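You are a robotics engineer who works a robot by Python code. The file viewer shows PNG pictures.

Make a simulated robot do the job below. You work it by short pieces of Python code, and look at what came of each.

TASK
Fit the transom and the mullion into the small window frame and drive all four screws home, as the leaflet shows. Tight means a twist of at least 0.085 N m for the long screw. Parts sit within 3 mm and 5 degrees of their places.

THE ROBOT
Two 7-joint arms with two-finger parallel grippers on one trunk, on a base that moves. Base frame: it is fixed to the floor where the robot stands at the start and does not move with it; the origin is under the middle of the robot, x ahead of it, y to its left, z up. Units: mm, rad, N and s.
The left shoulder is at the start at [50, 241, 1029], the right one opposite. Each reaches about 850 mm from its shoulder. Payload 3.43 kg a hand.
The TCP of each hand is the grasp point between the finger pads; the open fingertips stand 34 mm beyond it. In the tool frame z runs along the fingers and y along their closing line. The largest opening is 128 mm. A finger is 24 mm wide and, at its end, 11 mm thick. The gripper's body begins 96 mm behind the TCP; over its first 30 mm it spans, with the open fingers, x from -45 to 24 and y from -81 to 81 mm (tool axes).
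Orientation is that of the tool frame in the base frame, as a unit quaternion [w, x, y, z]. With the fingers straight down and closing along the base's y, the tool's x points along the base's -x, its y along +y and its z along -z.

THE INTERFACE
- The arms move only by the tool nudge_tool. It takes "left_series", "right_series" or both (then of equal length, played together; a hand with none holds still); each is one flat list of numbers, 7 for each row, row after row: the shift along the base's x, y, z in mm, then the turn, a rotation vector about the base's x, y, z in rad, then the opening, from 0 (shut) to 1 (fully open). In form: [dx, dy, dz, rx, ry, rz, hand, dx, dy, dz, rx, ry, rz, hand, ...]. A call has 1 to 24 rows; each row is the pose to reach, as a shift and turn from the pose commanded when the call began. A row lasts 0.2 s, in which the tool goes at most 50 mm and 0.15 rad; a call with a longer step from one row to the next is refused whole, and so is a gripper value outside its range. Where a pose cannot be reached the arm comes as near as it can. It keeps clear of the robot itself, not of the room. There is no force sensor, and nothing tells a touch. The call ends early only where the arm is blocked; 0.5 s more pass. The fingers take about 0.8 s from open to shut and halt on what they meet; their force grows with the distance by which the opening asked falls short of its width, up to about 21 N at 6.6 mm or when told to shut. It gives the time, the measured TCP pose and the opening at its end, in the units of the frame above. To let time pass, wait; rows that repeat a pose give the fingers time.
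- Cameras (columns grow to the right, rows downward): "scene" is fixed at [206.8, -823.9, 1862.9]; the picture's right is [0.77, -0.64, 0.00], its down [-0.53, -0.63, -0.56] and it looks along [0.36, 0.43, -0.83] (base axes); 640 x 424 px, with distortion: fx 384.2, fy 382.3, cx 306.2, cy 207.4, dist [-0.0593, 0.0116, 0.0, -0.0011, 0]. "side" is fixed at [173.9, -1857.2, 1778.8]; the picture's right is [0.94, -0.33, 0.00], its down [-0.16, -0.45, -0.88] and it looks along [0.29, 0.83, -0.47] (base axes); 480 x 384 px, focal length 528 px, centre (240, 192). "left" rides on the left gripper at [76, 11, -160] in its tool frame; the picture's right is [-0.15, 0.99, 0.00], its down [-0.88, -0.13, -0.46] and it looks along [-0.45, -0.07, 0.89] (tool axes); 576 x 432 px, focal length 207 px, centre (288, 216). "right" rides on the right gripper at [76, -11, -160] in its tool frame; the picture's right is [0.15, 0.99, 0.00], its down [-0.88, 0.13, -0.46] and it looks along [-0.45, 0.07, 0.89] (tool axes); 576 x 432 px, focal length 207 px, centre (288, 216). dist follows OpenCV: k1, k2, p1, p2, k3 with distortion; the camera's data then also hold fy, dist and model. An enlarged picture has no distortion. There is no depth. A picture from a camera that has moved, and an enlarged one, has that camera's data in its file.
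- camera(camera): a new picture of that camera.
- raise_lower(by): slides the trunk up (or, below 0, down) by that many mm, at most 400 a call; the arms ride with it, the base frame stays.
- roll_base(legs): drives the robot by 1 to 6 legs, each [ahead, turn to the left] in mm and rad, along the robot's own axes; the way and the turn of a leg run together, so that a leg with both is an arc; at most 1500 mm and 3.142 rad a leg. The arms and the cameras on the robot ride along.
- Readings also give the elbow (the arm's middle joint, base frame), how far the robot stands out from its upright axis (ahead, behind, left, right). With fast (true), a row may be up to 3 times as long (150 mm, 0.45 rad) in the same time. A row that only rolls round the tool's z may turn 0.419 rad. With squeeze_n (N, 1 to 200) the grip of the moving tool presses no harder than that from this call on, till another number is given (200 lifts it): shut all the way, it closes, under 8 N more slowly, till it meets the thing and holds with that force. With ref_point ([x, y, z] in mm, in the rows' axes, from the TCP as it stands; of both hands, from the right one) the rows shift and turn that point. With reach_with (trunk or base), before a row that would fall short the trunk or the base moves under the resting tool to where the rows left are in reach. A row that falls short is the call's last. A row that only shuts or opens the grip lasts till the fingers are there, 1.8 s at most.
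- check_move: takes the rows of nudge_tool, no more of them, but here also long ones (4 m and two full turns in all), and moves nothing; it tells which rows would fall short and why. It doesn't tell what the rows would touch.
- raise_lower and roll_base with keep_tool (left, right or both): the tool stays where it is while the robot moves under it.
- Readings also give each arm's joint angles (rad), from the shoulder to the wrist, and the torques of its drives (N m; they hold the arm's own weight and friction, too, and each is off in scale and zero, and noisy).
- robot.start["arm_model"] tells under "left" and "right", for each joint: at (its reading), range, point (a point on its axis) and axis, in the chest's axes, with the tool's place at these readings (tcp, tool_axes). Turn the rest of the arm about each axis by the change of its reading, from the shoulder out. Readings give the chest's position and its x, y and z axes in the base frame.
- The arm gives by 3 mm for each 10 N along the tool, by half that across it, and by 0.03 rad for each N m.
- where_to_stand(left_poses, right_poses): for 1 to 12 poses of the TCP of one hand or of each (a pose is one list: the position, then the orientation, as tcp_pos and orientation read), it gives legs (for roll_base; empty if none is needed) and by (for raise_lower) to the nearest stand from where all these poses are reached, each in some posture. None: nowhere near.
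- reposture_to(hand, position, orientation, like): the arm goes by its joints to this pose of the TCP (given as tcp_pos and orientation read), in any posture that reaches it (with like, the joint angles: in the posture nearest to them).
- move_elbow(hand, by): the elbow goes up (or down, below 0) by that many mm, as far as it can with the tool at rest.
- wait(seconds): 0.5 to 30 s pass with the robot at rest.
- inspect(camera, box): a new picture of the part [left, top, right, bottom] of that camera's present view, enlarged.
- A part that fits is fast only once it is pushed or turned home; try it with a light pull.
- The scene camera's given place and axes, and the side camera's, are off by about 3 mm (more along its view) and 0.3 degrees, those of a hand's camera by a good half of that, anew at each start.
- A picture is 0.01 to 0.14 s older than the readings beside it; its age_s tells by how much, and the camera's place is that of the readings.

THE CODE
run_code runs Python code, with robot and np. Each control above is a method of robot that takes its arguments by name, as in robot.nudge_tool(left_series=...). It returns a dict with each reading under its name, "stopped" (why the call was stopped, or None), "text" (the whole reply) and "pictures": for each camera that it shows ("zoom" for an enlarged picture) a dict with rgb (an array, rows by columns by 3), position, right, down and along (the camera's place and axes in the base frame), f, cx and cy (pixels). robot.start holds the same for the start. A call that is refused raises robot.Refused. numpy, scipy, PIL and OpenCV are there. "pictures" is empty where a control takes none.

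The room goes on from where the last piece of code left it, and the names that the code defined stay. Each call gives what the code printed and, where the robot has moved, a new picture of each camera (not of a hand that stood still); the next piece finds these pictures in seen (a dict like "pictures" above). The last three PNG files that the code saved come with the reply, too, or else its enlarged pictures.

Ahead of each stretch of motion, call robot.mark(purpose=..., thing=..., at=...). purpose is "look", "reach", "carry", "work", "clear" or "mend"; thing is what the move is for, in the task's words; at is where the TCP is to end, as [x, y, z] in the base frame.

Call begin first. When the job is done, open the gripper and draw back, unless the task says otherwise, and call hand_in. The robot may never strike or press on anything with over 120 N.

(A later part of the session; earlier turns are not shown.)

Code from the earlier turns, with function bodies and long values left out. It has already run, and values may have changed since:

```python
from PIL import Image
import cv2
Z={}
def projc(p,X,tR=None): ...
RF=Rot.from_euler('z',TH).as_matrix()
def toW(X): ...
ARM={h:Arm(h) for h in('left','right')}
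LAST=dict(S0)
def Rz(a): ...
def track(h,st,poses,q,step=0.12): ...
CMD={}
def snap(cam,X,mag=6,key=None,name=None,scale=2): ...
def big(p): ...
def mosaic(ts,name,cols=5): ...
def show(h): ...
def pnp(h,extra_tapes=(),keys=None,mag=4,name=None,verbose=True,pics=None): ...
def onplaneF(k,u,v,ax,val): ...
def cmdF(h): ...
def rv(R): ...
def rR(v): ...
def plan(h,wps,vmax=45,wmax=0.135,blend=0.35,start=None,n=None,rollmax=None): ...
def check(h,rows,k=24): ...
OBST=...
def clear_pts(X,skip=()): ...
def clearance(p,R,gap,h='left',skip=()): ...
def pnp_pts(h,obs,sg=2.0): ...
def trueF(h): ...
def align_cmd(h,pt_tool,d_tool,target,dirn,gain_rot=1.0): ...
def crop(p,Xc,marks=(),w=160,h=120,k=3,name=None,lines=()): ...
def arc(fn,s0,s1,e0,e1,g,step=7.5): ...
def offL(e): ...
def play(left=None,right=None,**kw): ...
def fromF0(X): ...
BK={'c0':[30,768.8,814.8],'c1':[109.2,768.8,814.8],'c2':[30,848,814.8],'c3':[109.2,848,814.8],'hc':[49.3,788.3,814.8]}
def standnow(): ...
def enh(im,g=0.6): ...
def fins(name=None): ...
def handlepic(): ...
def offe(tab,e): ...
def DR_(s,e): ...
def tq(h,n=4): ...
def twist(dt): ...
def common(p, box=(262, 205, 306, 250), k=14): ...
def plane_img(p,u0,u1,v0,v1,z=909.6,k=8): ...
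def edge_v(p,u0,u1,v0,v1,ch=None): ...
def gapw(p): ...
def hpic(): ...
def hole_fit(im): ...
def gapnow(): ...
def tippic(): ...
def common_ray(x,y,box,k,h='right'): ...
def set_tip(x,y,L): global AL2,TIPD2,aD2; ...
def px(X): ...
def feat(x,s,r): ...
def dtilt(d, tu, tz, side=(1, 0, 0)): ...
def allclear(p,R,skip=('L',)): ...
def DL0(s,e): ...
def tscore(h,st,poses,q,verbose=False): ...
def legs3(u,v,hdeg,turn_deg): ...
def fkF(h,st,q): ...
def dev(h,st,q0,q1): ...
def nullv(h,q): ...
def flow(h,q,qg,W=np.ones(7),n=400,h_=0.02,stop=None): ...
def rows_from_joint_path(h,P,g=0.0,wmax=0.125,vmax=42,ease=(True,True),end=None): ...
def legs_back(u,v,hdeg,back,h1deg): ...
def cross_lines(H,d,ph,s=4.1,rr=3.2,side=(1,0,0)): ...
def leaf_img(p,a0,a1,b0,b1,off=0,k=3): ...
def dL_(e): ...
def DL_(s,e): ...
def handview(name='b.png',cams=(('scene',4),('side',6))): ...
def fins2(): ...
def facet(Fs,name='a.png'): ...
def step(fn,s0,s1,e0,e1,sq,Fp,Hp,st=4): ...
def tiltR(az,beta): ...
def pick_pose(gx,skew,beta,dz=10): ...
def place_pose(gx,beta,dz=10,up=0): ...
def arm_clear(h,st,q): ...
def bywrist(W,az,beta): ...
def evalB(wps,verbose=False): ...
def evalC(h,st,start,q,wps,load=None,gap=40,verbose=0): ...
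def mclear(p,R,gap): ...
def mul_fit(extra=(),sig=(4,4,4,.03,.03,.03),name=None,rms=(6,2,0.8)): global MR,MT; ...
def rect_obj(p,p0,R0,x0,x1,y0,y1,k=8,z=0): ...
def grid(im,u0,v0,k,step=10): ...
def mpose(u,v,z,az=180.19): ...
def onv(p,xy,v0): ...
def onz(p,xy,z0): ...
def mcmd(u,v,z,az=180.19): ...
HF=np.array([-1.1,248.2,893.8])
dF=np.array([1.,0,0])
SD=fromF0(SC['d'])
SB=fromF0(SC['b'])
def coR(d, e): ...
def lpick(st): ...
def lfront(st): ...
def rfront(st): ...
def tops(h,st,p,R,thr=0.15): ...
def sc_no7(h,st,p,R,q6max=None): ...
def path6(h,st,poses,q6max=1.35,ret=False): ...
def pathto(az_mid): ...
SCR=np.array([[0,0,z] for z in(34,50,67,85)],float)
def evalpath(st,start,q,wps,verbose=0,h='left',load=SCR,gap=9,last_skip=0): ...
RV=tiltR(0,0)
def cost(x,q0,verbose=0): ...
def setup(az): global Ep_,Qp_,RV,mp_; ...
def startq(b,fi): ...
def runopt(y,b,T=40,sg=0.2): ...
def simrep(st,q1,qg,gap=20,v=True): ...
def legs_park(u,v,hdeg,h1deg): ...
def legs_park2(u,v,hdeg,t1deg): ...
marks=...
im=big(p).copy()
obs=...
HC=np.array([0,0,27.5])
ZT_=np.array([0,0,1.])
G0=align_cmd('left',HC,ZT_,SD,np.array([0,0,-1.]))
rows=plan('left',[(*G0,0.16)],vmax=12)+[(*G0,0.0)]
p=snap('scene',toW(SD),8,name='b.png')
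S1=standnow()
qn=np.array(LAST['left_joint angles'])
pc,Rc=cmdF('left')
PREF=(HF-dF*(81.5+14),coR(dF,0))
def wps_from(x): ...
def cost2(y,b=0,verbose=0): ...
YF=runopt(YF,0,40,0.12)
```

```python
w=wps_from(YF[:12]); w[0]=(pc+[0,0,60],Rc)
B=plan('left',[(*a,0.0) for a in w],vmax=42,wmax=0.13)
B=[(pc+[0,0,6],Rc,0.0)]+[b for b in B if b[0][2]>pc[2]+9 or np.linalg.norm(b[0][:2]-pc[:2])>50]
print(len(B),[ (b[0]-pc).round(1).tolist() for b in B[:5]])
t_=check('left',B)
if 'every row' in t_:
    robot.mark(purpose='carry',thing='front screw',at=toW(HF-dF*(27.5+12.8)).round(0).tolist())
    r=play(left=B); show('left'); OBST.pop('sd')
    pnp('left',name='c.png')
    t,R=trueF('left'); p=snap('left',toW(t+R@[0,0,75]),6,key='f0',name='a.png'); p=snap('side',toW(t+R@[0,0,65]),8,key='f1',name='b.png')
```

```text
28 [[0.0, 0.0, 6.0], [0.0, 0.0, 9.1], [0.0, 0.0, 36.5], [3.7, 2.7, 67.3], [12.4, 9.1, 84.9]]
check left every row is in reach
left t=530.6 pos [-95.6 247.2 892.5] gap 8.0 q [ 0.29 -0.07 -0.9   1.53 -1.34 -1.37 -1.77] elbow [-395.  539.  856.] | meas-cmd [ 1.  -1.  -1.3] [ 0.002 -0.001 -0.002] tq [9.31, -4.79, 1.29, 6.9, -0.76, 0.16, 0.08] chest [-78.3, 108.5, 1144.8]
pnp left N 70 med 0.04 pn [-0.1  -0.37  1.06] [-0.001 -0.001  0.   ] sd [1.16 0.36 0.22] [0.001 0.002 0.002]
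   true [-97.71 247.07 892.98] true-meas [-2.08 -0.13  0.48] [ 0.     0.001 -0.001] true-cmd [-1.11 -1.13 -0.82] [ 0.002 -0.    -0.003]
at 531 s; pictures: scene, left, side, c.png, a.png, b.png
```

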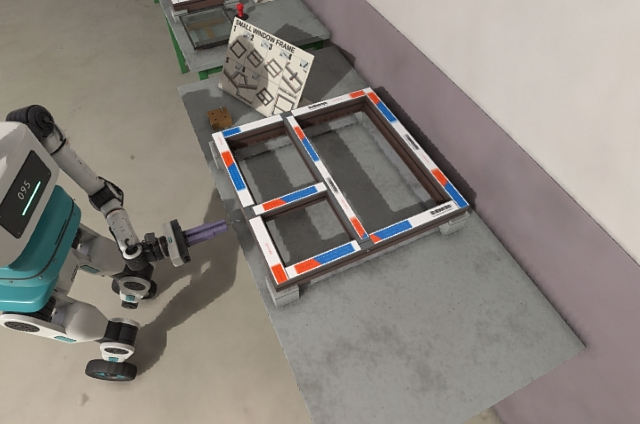

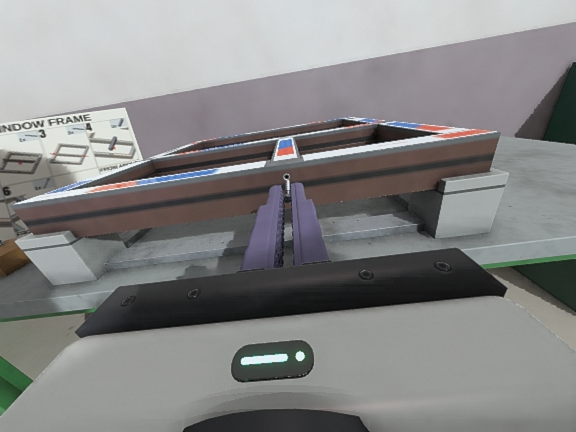

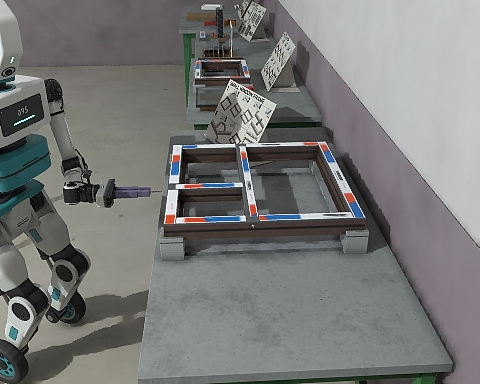

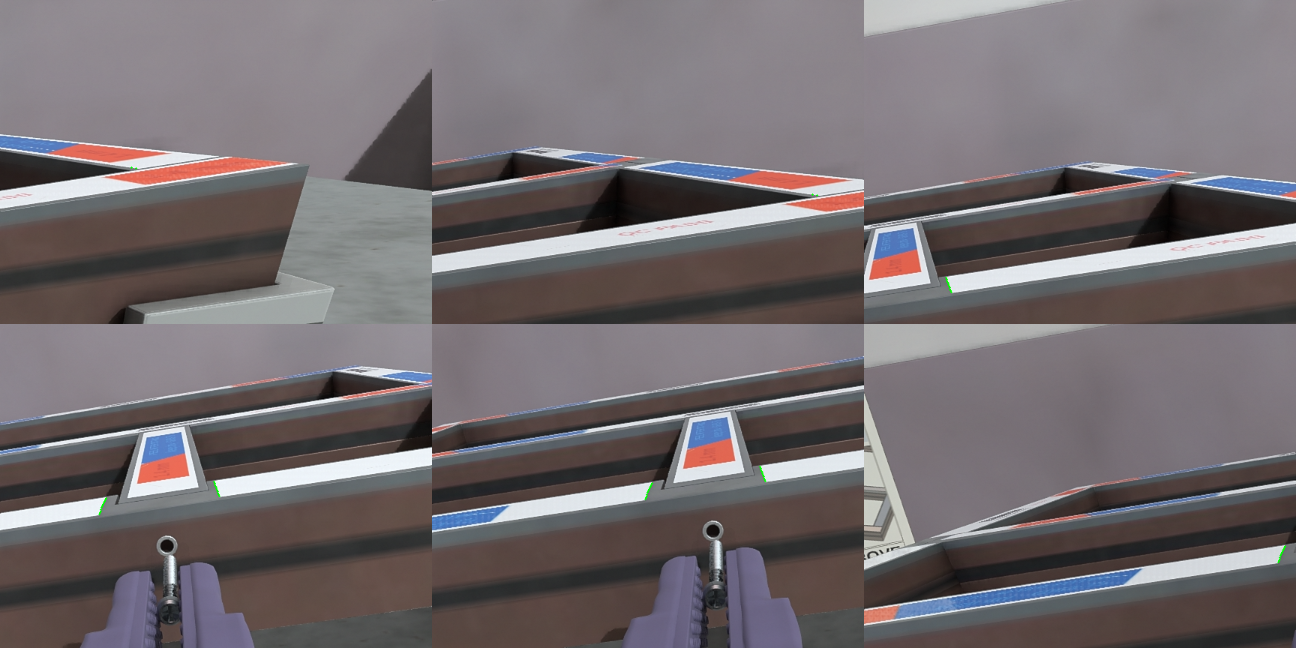

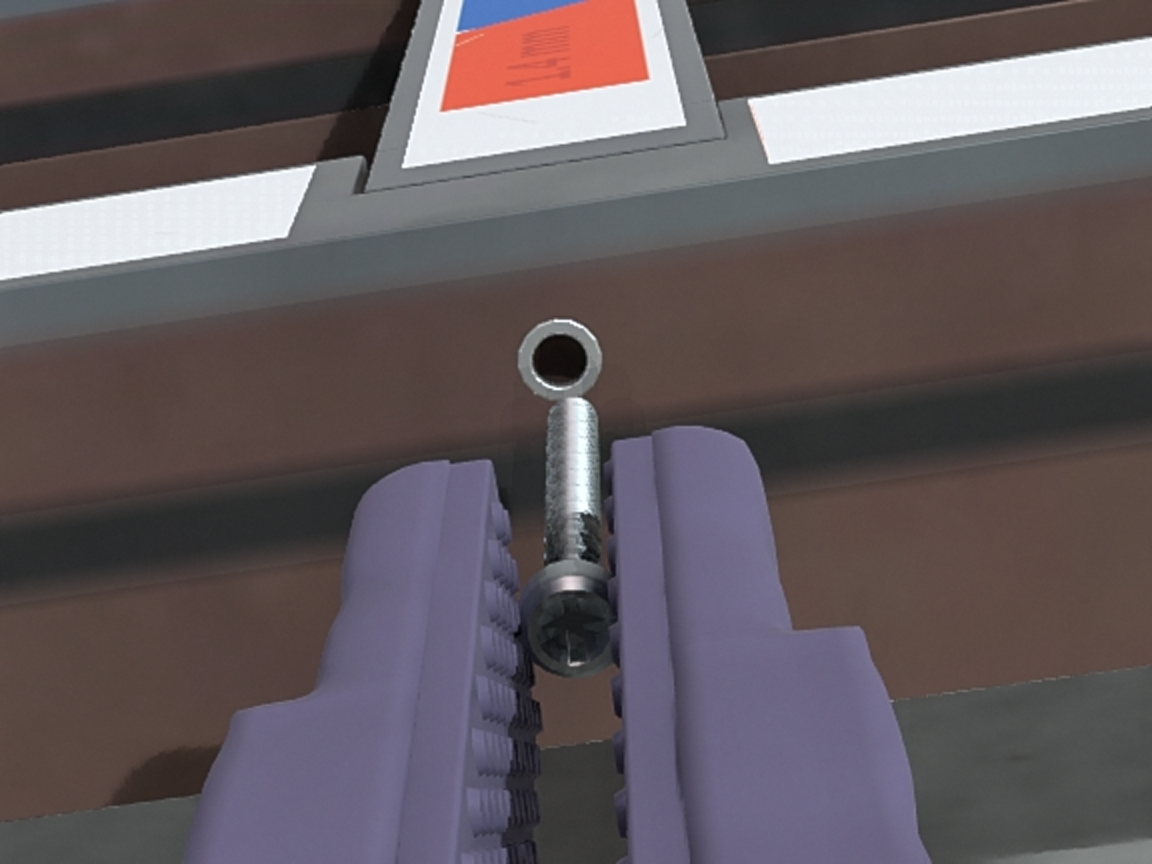

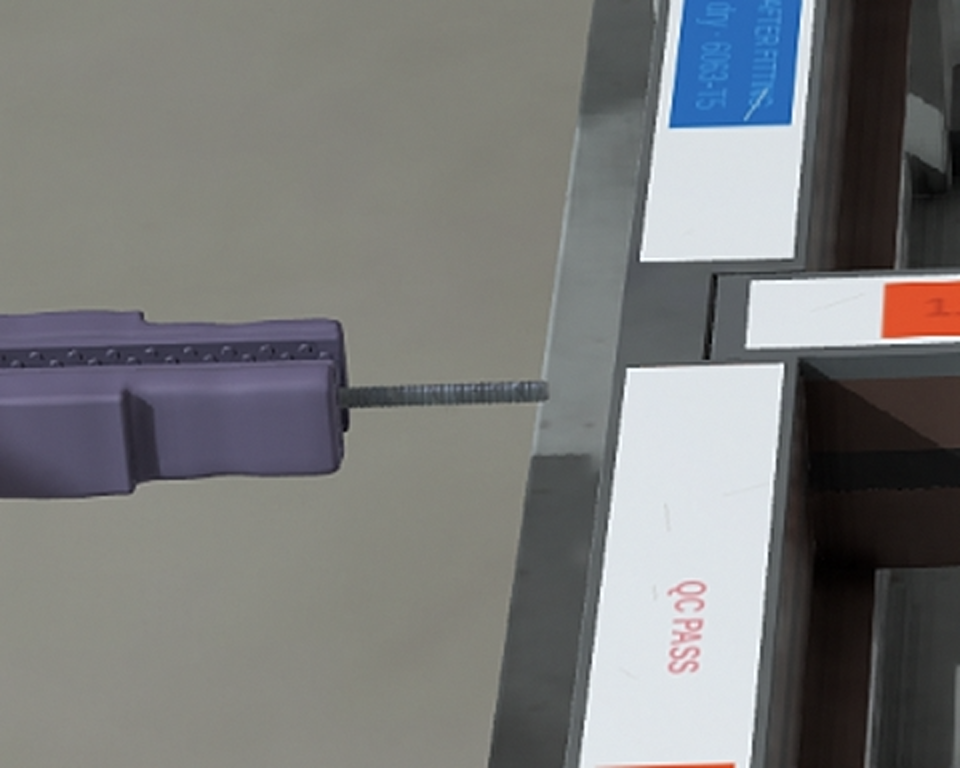

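```python
t,R=trueF('left')
print('hole from hand',onplaneF('f0',560,359,0,-1.1))
print('tip side on v',onplaneF('f1',549,391,1,247.1),'base',onplaneF('f1',345,397,1,247.1))
print('tip hand on u',onplaneF('f0',572,420,0,-15.5),'head top',onplaneF('f0',574,626,0,-69.5))
print('pred tip',(t+R@[0,0,81.5]).round(2),'pred fingertip',(t+R@[0,0,34]).round(2))
ps=snap('scene',toW(t+R@[0,0,70]),8,key='f2')
im,M=crop(ps,t+R@[0,0,70],[(t+R@[0,0,81.5],(0,255,0)),(t+R@[0,0,34],(0,255,0)),(HF,(255,0,0))],w=250,h=170,k=2,name='a.png')
im,M=crop(Z['f0'],t+R@[0,0,81.5],[(t+R@[0,0,81.5],(0,255,0)),(HF,(255,0,0))],w=110,h=110,k=4,name='b.png'); print(M)
```

```text
hole from hand [ -1.1  247.96 893.76]
tip side on v [-17.21 247.1  892.04] base [-61.9  247.1  892.03]
tip hand on u [-15.5  247.06 891.63] head top [-69.5  247.02 891.82]
pred tip [-16.21 246.84 893.  ] pred fingertip [-63.71 246.97 892.98]
[[    4.        0.    -1848.891]
 [    0.        4.    -1194.493]]
at 531 s; pictures: a.png, b.png
```

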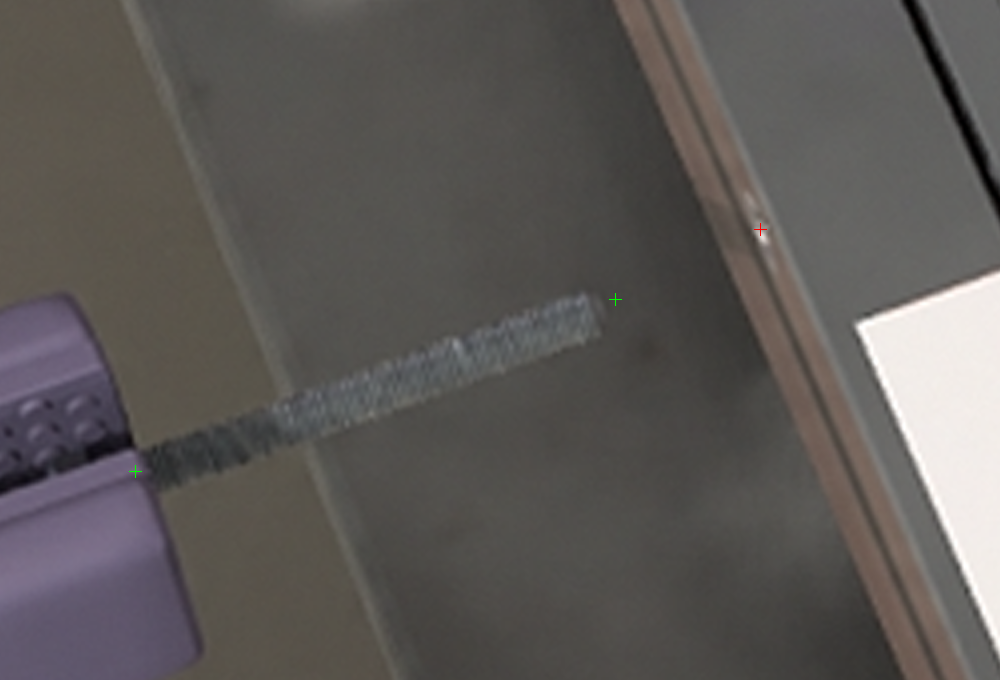

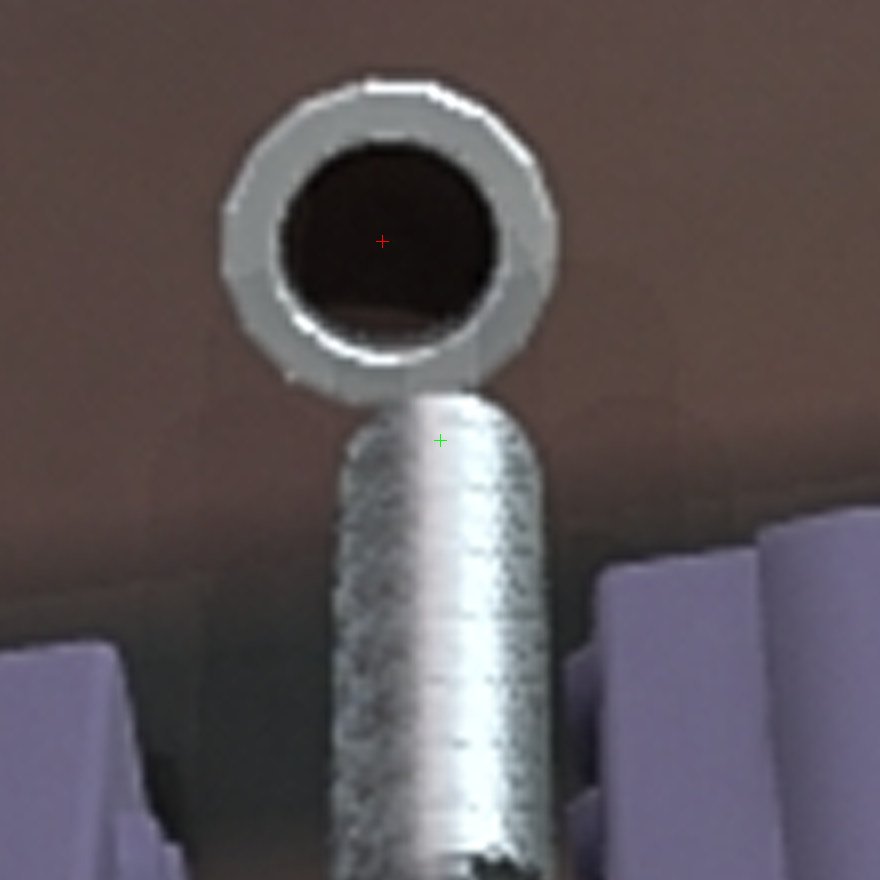

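```python
t,R=trueF('left'); TIPC=R.T@(np.array([-17.2,247.05,892.05])-t); print(TIPC.round(2))
HF=np.array([-1.1,247.96,893.76])
pc,Rc=cmdF('left'); A=(pc+(HF-dF*2-np.array([-17.2,247.05,892.05])),Rc)
r=play(left=plan('left',[(*A,0.0)],vmax=6)); show('left')
def ftip(k='f'):
    t,R=trueF('left'); X=t+R@TIPC; ims=[]
    for c,mag,w in(('left',6,100),('side',10,60),('scene',10,80)):
        p=snap(c,toW(X),mag,key=k+c); im,M=crop(p,X,[(X,(0,255,0)),(HF,(255,0,0))],w=w,h=w,k=200/w); ims.append(im)
    mosaic(ims,'a.png',3); return X
pnp('left'); print(ftip())
```

```text
[-0.95 -0.21 80.51]
left t=531.8 pos [-83.  249.  895.5] gap 8.0 q [ 0.31 -0.06 -0.88  1.52 -1.32 -1.35 -1.77] elbow [-387.  543.  855.] | meas-cmd [-0.5 -0.1 -0. ] [ 0.003 -0.001 -0.   ] tq [9.64, -5.84, 1.13, 6.87, -0.78, 0.19, 0.05] chest [-78.4, 108.4, 1144.8]
pnp left N 80 med 0.04 pn [-0.05 -0.17  0.79] [-0.    -0.001 -0.   ] sd [1.16 0.35 0.16] [0.    0.002 0.002]
   true [-84.99 248.82 895.32] true-meas [-2.04 -0.21 -0.18] [-0.    -0.001 -0.001] true-cmd [-2.49 -0.29 -0.19] [ 0.003 -0.002 -0.002]
[ -4.484 248.918 894.509]
at 532 s; pictures: scene, left, side, a.png
```

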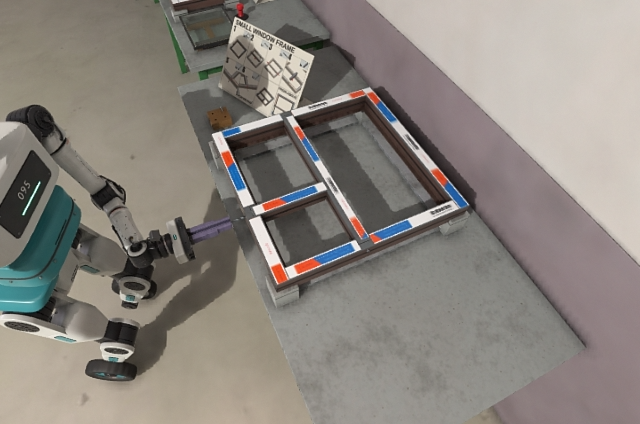

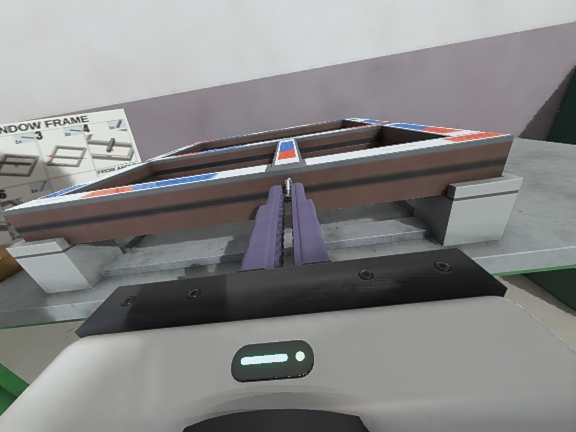

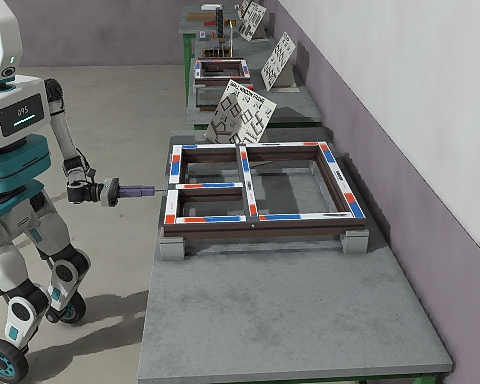

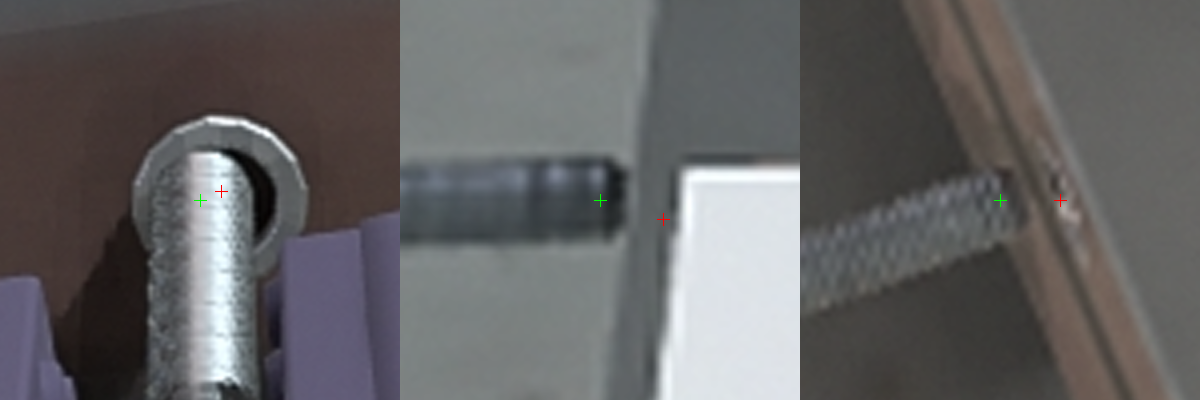

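```python
pc,Rc=cmdF('left'); c0=pc+[0,-0.85,-0.55]
rows=[(c0+dF*s,Rc,0.0) for s in(0.3,1.5,3,5,8,12)]
r=play(left=rows); show('left'); pnp('left'); print(ftip())
t,R=trueF('left'); p=snap('side',toW(t+R@[0,0,55]),8,key='f1',name='b.png')
```

```text
left t=533.3 pos [-70.7 247.8 895. ] gap 8.0 q [ 0.34 -0.06 -0.86  1.49 -1.31 -1.33 -1.76] elbow [-381.  537.  856.] | meas-cmd [-0.2 -0.5  0. ] [ 0.003 -0.001 -0.   ] tq [9.51, -4.57, 1.4, 6.98, -0.76, 0.17, 0.14] chest [-78.3, 108.3, 1144.8]
pnp left N 317 med 0.03 pn [-0.39 -0.65  0.99] [-0.001 -0.     0.001] sd [0.33 0.13 0.17] [0.    0.002 0.001]
   true [-71.61 248.2  894.6 ] true-meas [-0.93  0.44 -0.4 ] [-0.001  0.001 -0.002] true-cmd [-1.11 -0.06 -0.36] [ 0.002  0.    -0.002]
[  8.901 248.247 893.645]
at 533 s; pictures: scene, left, side, a.png, b.png
```

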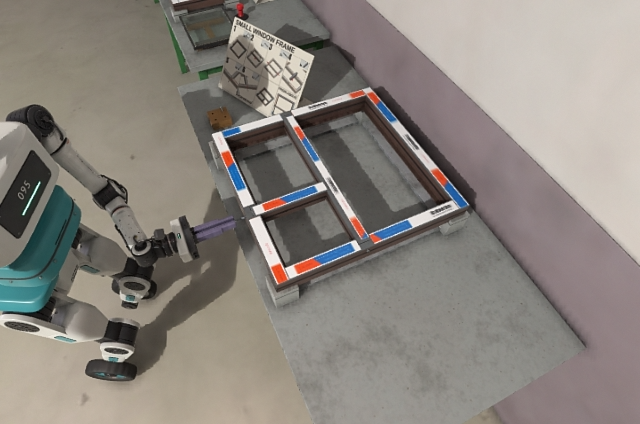

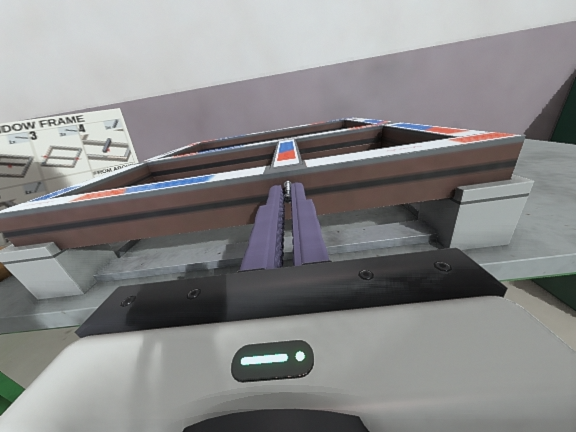

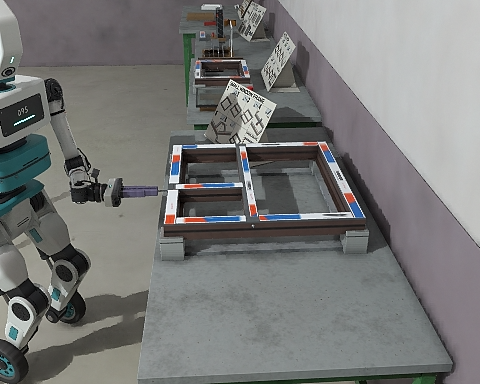

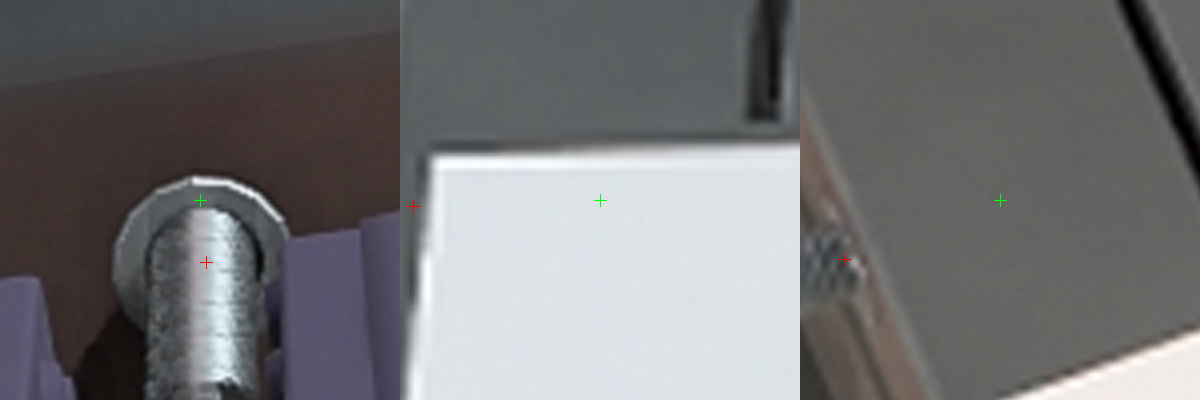

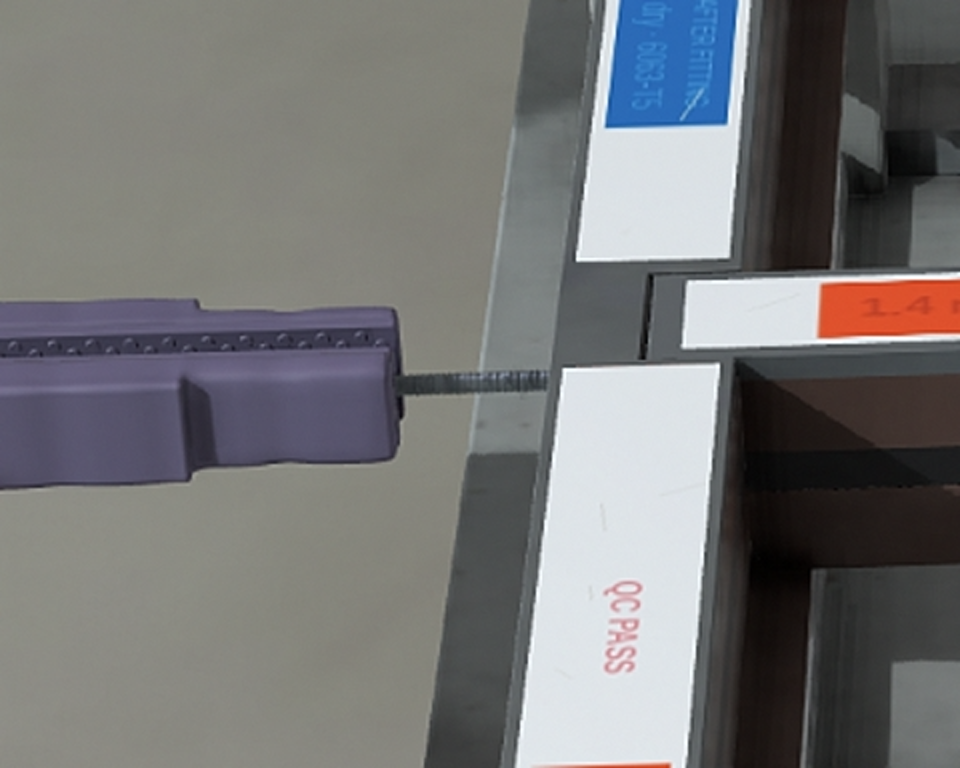

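```python
print('fingertip',onplaneF('f1',399,385,1,248.1), (trueF('left')[0]+trueF('left')[1]@[0,0,34]).round(2))
t,R=trueF('left'); pc,Rc=cmdF('left')
HTC=TIPC-[0,0,54.0]
OFFP=(t+R@HTC)-(pc+Rc@HTC); OFFR=R@Rc.T; print(OFFP.round(2),(t+R@HTC-HF).round(2))
RC0=Rc.copy()
def cpose(s,e,hp=None):
    hp=HTC if hp is None else hp; Rr=RC0@Rz(np.radians(e)); return HF-dF*s-OFFP-Rr@hp,Rr
rows=arc(cpose,43.8,13.6,0,-255,0.0,20); print(len(rows))
t_=check('left',rows)
if 'every row' in t_:
    try: r=play(left=rows)
    except robot.Refused as e: print(e)
    show('left')
    p=snap('side',toW(HF-dF*25),8,key='f1',name='b.png'); p=snap('left',toW(HF-dF*10),6,name='a.png')
```

```text
fingertip [-36.02 248.1  893.63] [-37.61 248.13 894.59]
[-1.11 -0.11 -0.37] [-44.     0.4   -0.11]
14
check left left hand would fall short: row 10, 11, 12 (row 10: joint 3, 7 at its end (1 is at the shoulder); short by 1.0 mm and 0.576 rad; another posture of the arm reaches the last pose; with reach_with the robot looks for a place from which the rows are in reach)
at 533 s; pictures: scene, side
```

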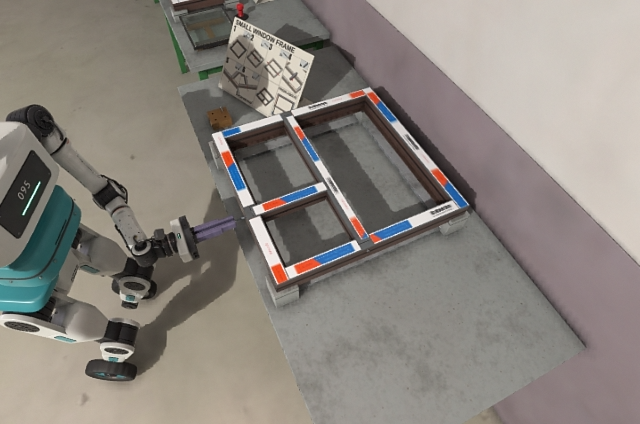

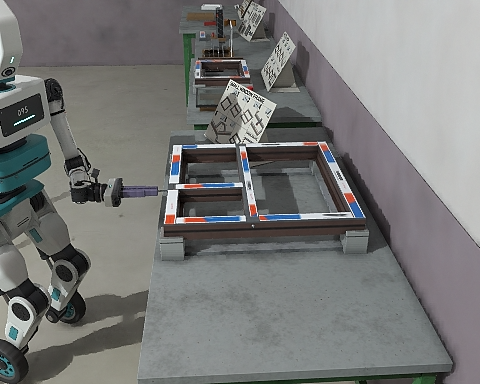

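```python
def series(h,rows):
    p0,R0=CMD[h]; out=[]; prev=np.zeros(3)
    for p,R,g in rows:
        w=rv(RF@R@R0.T); a=np.linalg.norm(w)
        if a>1e-6:
            c=[w*(a+2*np.pi*k)/a for k in(-1,0,1)]; w=min(c,key=lambda x:np.linalg.norm(x-prev))
        prev=w; out+=[*map(float,toW(p)-p0),*map(float,w),float(g)]
    return out
t_=check('left',rows)
if 'every row' in t_:
    try: r=play(left=rows)
    except robot.Refused as e: print(e)
    show('left')
    p=snap('side',toW(HF-dF*25),8,key='f1',name='b.png'); p=snap('left',toW(HF-dF*10),6,name='a.png')
```

```text
check left every row is in reach
row 2 steps farther than a row can; nothing moved
left t=533.3 pos [-70.7 247.8 895. ] gap 8.0 q [ 0.34 -0.06 -0.86  1.49 -1.31 -1.33 -1.76] elbow [-381.  537.  856.] | meas-cmd [-0.2 -0.5  0. ] [ 0.003 -0.001 -0.   ] tq [9.51, -4.57, 1.4, 6.98, -0.76, 0.17, 0.14] chest [-78.3, 108.3, 1144.8]
at 533 s; pictures: scene, side, b.png, a.png
```

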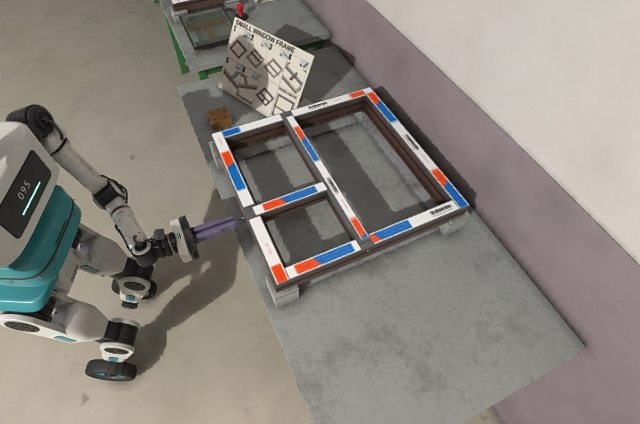

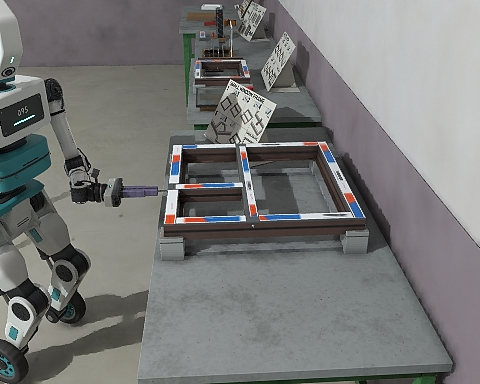

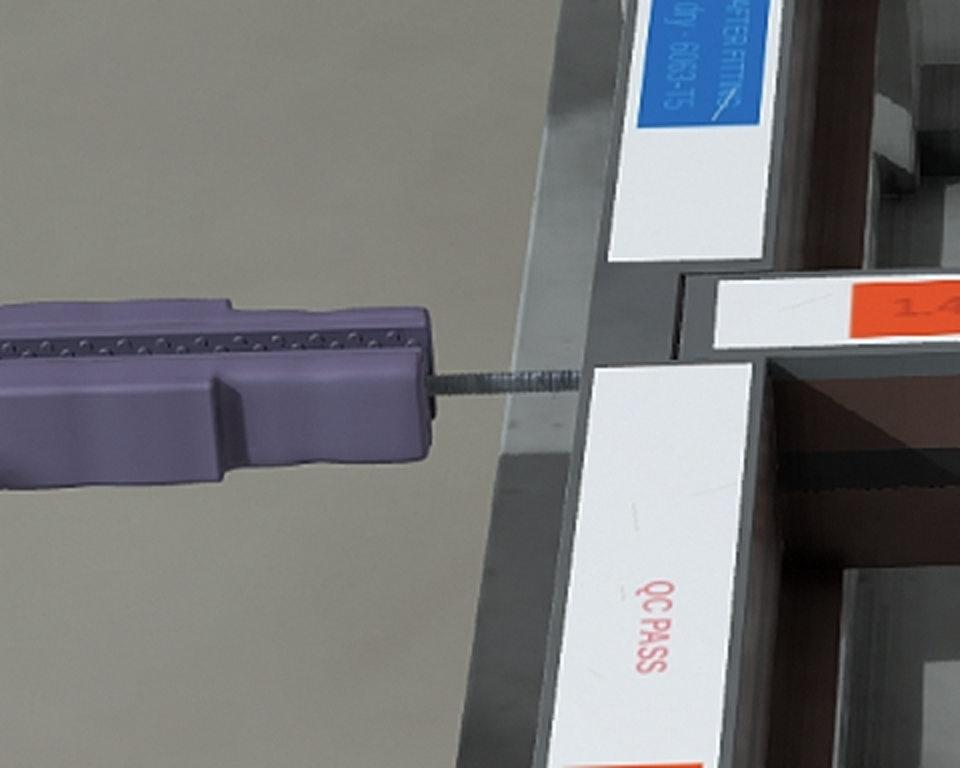

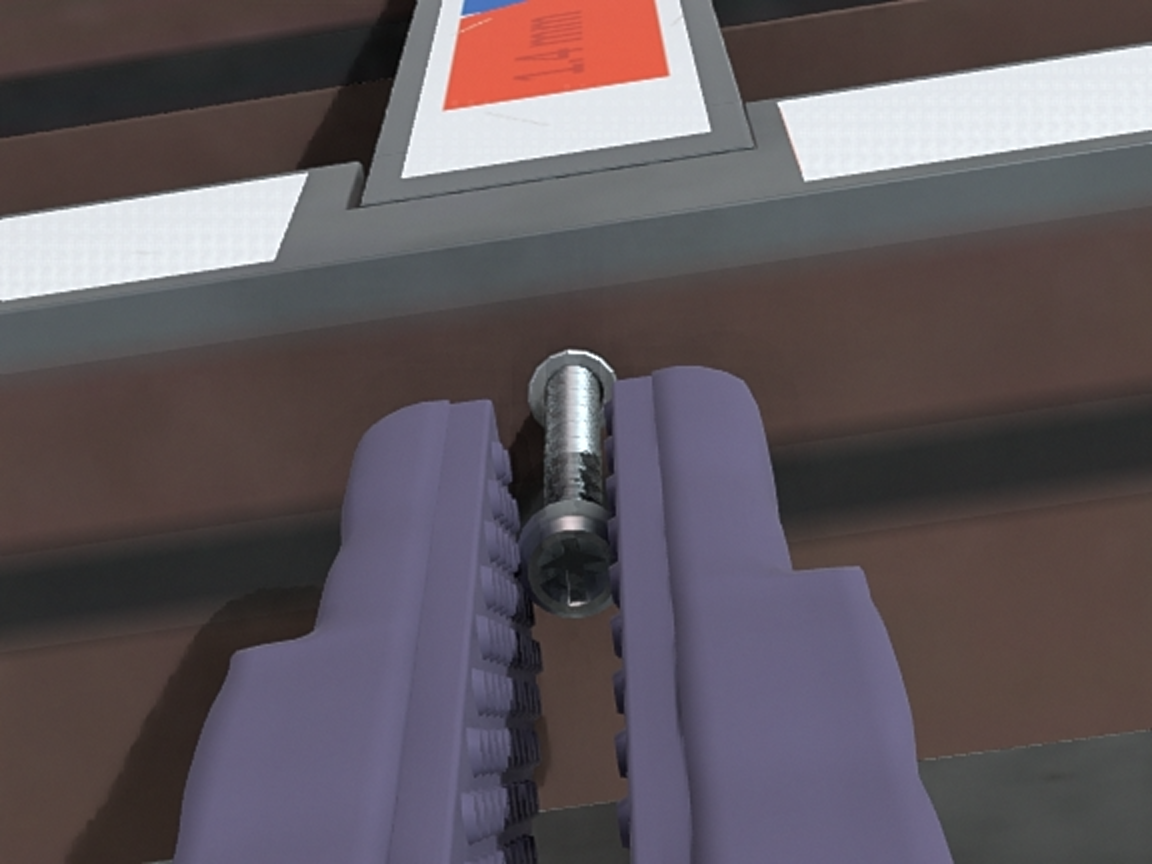

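```python
r=play(left=rows,fast=True); show('left')
p=snap('side',toW(HF-dF*25),8,key='f1',name='b.png'); p=snap('left',toW(HF-dF*10),6,name='a.png')
```

```text
left t=536.6 pos [-40.6 247.3 893. ] gap 8.0 q [ 0.33 -0.12 -0.72  1.42 -1.37 -1.19  2.69] elbow [-393.  525.  860.] | meas-cmd [-0.5  0.1 -0.7] [0.005 0.002 0.   ] tq [10.79, -4.62, 0.54, 6.94, -0.85, 0.16, 0.16] chest [-78.4, 108.3, 1144.6]
at 537 s; pictures: scene, left, side, b.png, a.png
```

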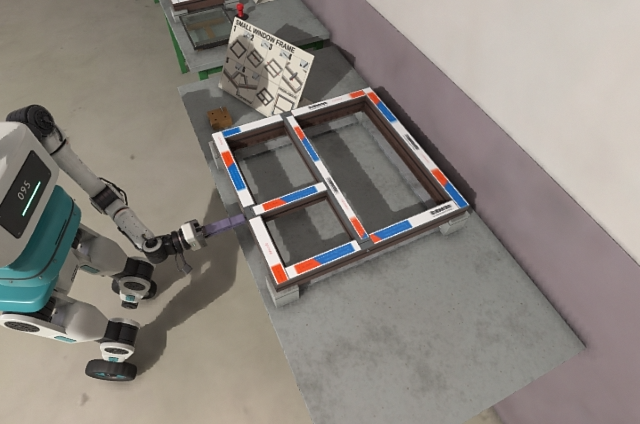

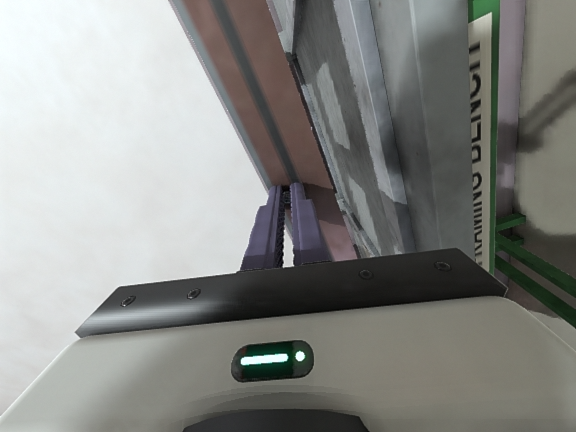

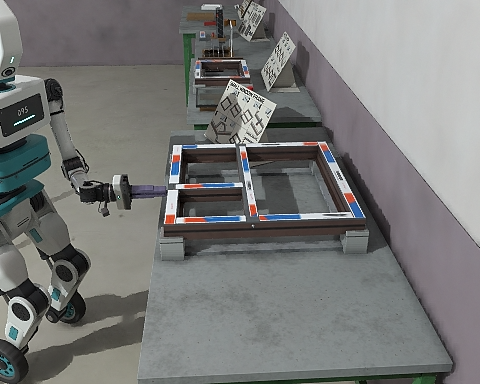

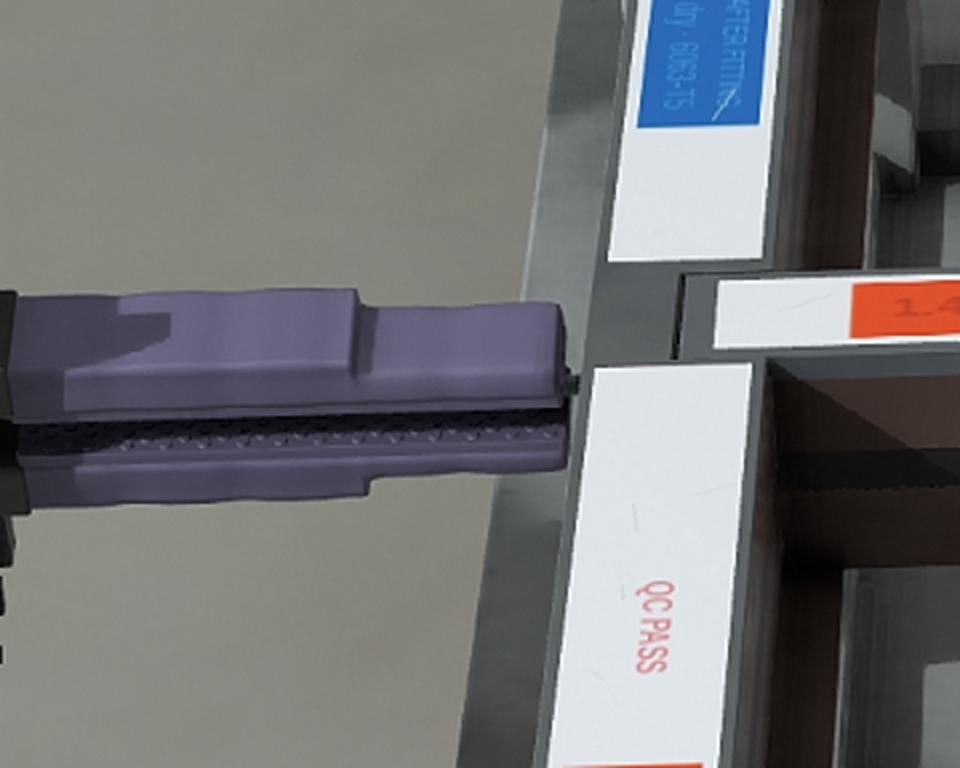

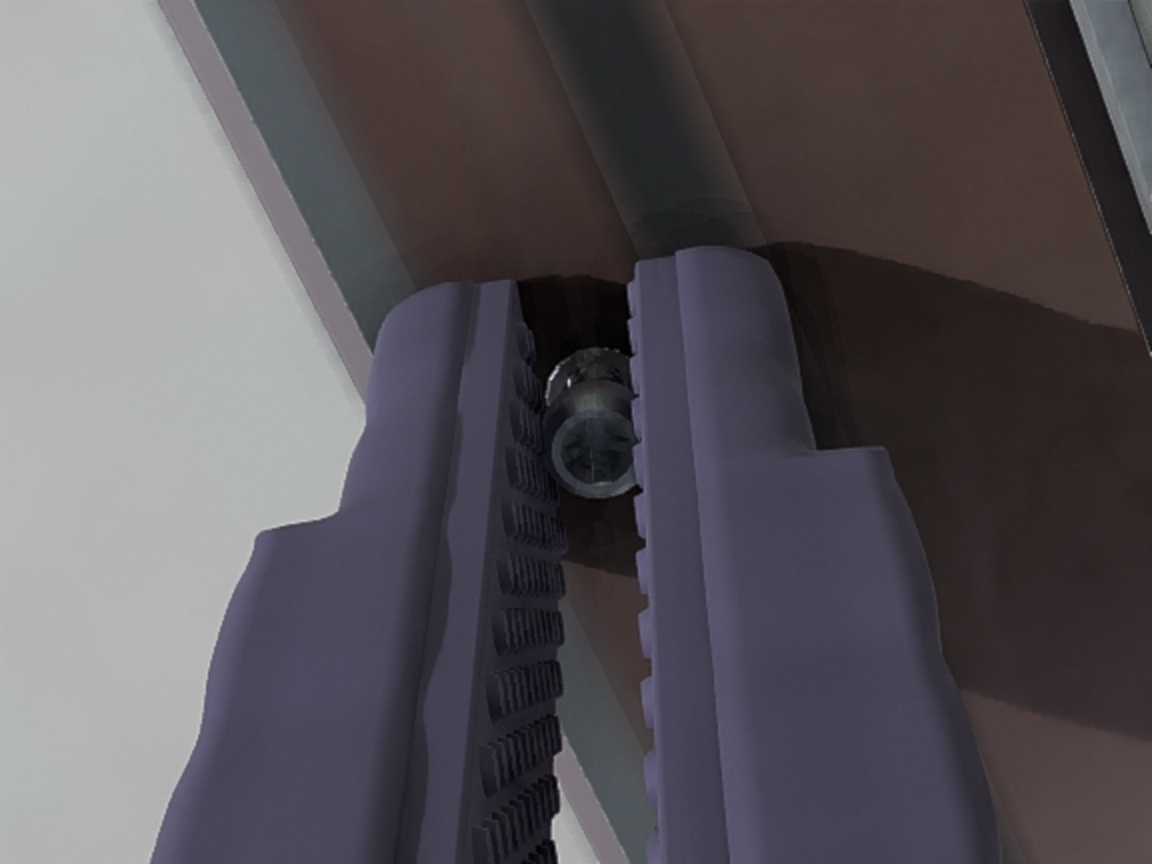

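```python
def ruler(cam,mag=12,w=110,hh=90,k=3,ss=(0,4,8,12)):
    p=snap(cam,toW(HF-dF*6),mag)
    L=[(np.array([HF-dF*s+[0,0,z] for z in(-7,7)]) if cam=='side' else np.array([HF-dF*s+[0,z,0] for z in(-7,7)]),(0,255,0) if s else (255,0,0)) for s in ss]
    im,M=crop(p,HF-dF*6,w=w,h=hh,k=k); im=enh(im)
    for Xs,col in L:
        a=np.array([M@[*b,1] for b in projc(p,toW(Xs))]); cv2.polylines(im,[np.round(a*16).astype(np.int32)],False,col,1,cv2.LINE_AA,4)
    return im
mosaic([ruler('side'),ruler('scene')],'a.png',2)
```

```text
at 537 s; pictures: a.png
```

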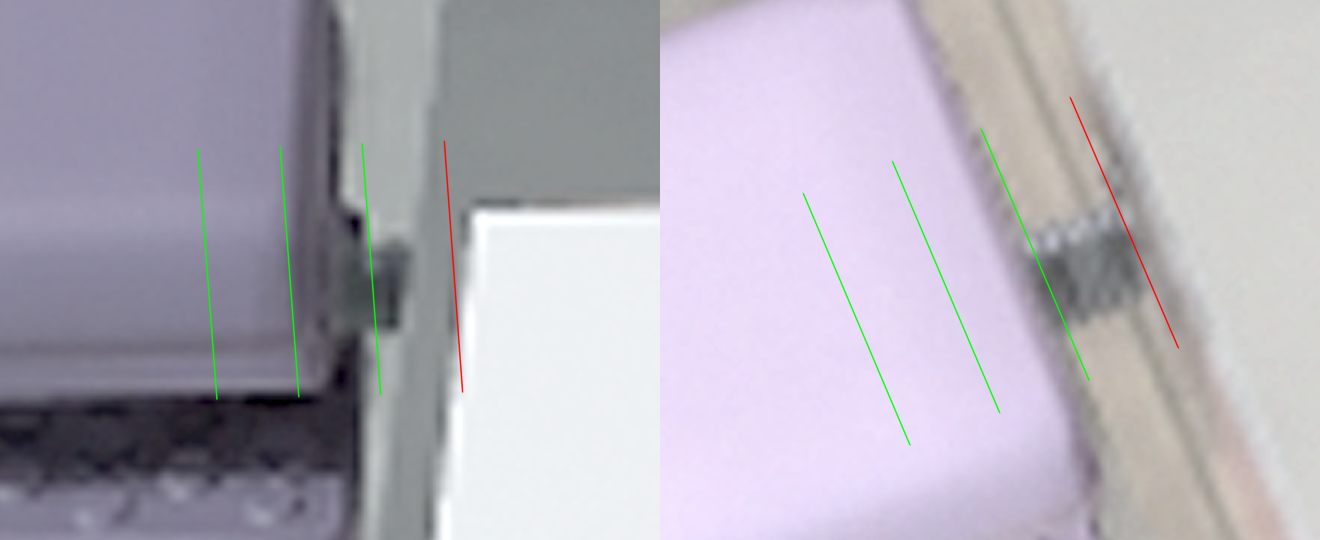

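```python
def rplay(rows):
    try: return play(left=rows)
    except robot.Refused: return play(left=rows,fast=True)
def cstroke(sf,e0,e1,g,step=19,hp=None):
    return arc(lambda f,e: cpose(sf(f),e,hp),0,1,e0,e1,g,step)
robot.mark(purpose='work',thing='front screw',at=toW(cpose(9,0)[0]).round(0).tolist())
rows=cstroke(lambda f: np.interp(f,[0,0.35,1],[13.2,10.0,9.2]),-255,60,0.0,16)
t_=check('left',rows)
if 'every row' in t_:
    r=rplay(rows); show('left')
    mosaic([ruler('side'),ruler('scene')],'a.png',2); p=snap('left',toW(HF-dF*10),6,name='b.png')
```

```text
check left every row is in reach
left t=541.2 pos [-37.  247.6 892.7] gap 8.0 q [ 0.74  0.13 -1.32  1.41 -0.83 -1.63 -2.58] elbow [-269.  549.  919.] | meas-cmd [-1.3  0.4 -1.7] [ 0.001 -0.001  0.001] tq [12.86, -2.53, 3.88, 4.43, -0.77, -0.09, 0.07] chest [-78.4, 108.4, 1144.5]
at 541 s; pictures: scene, left, side, a.png, b.png
```

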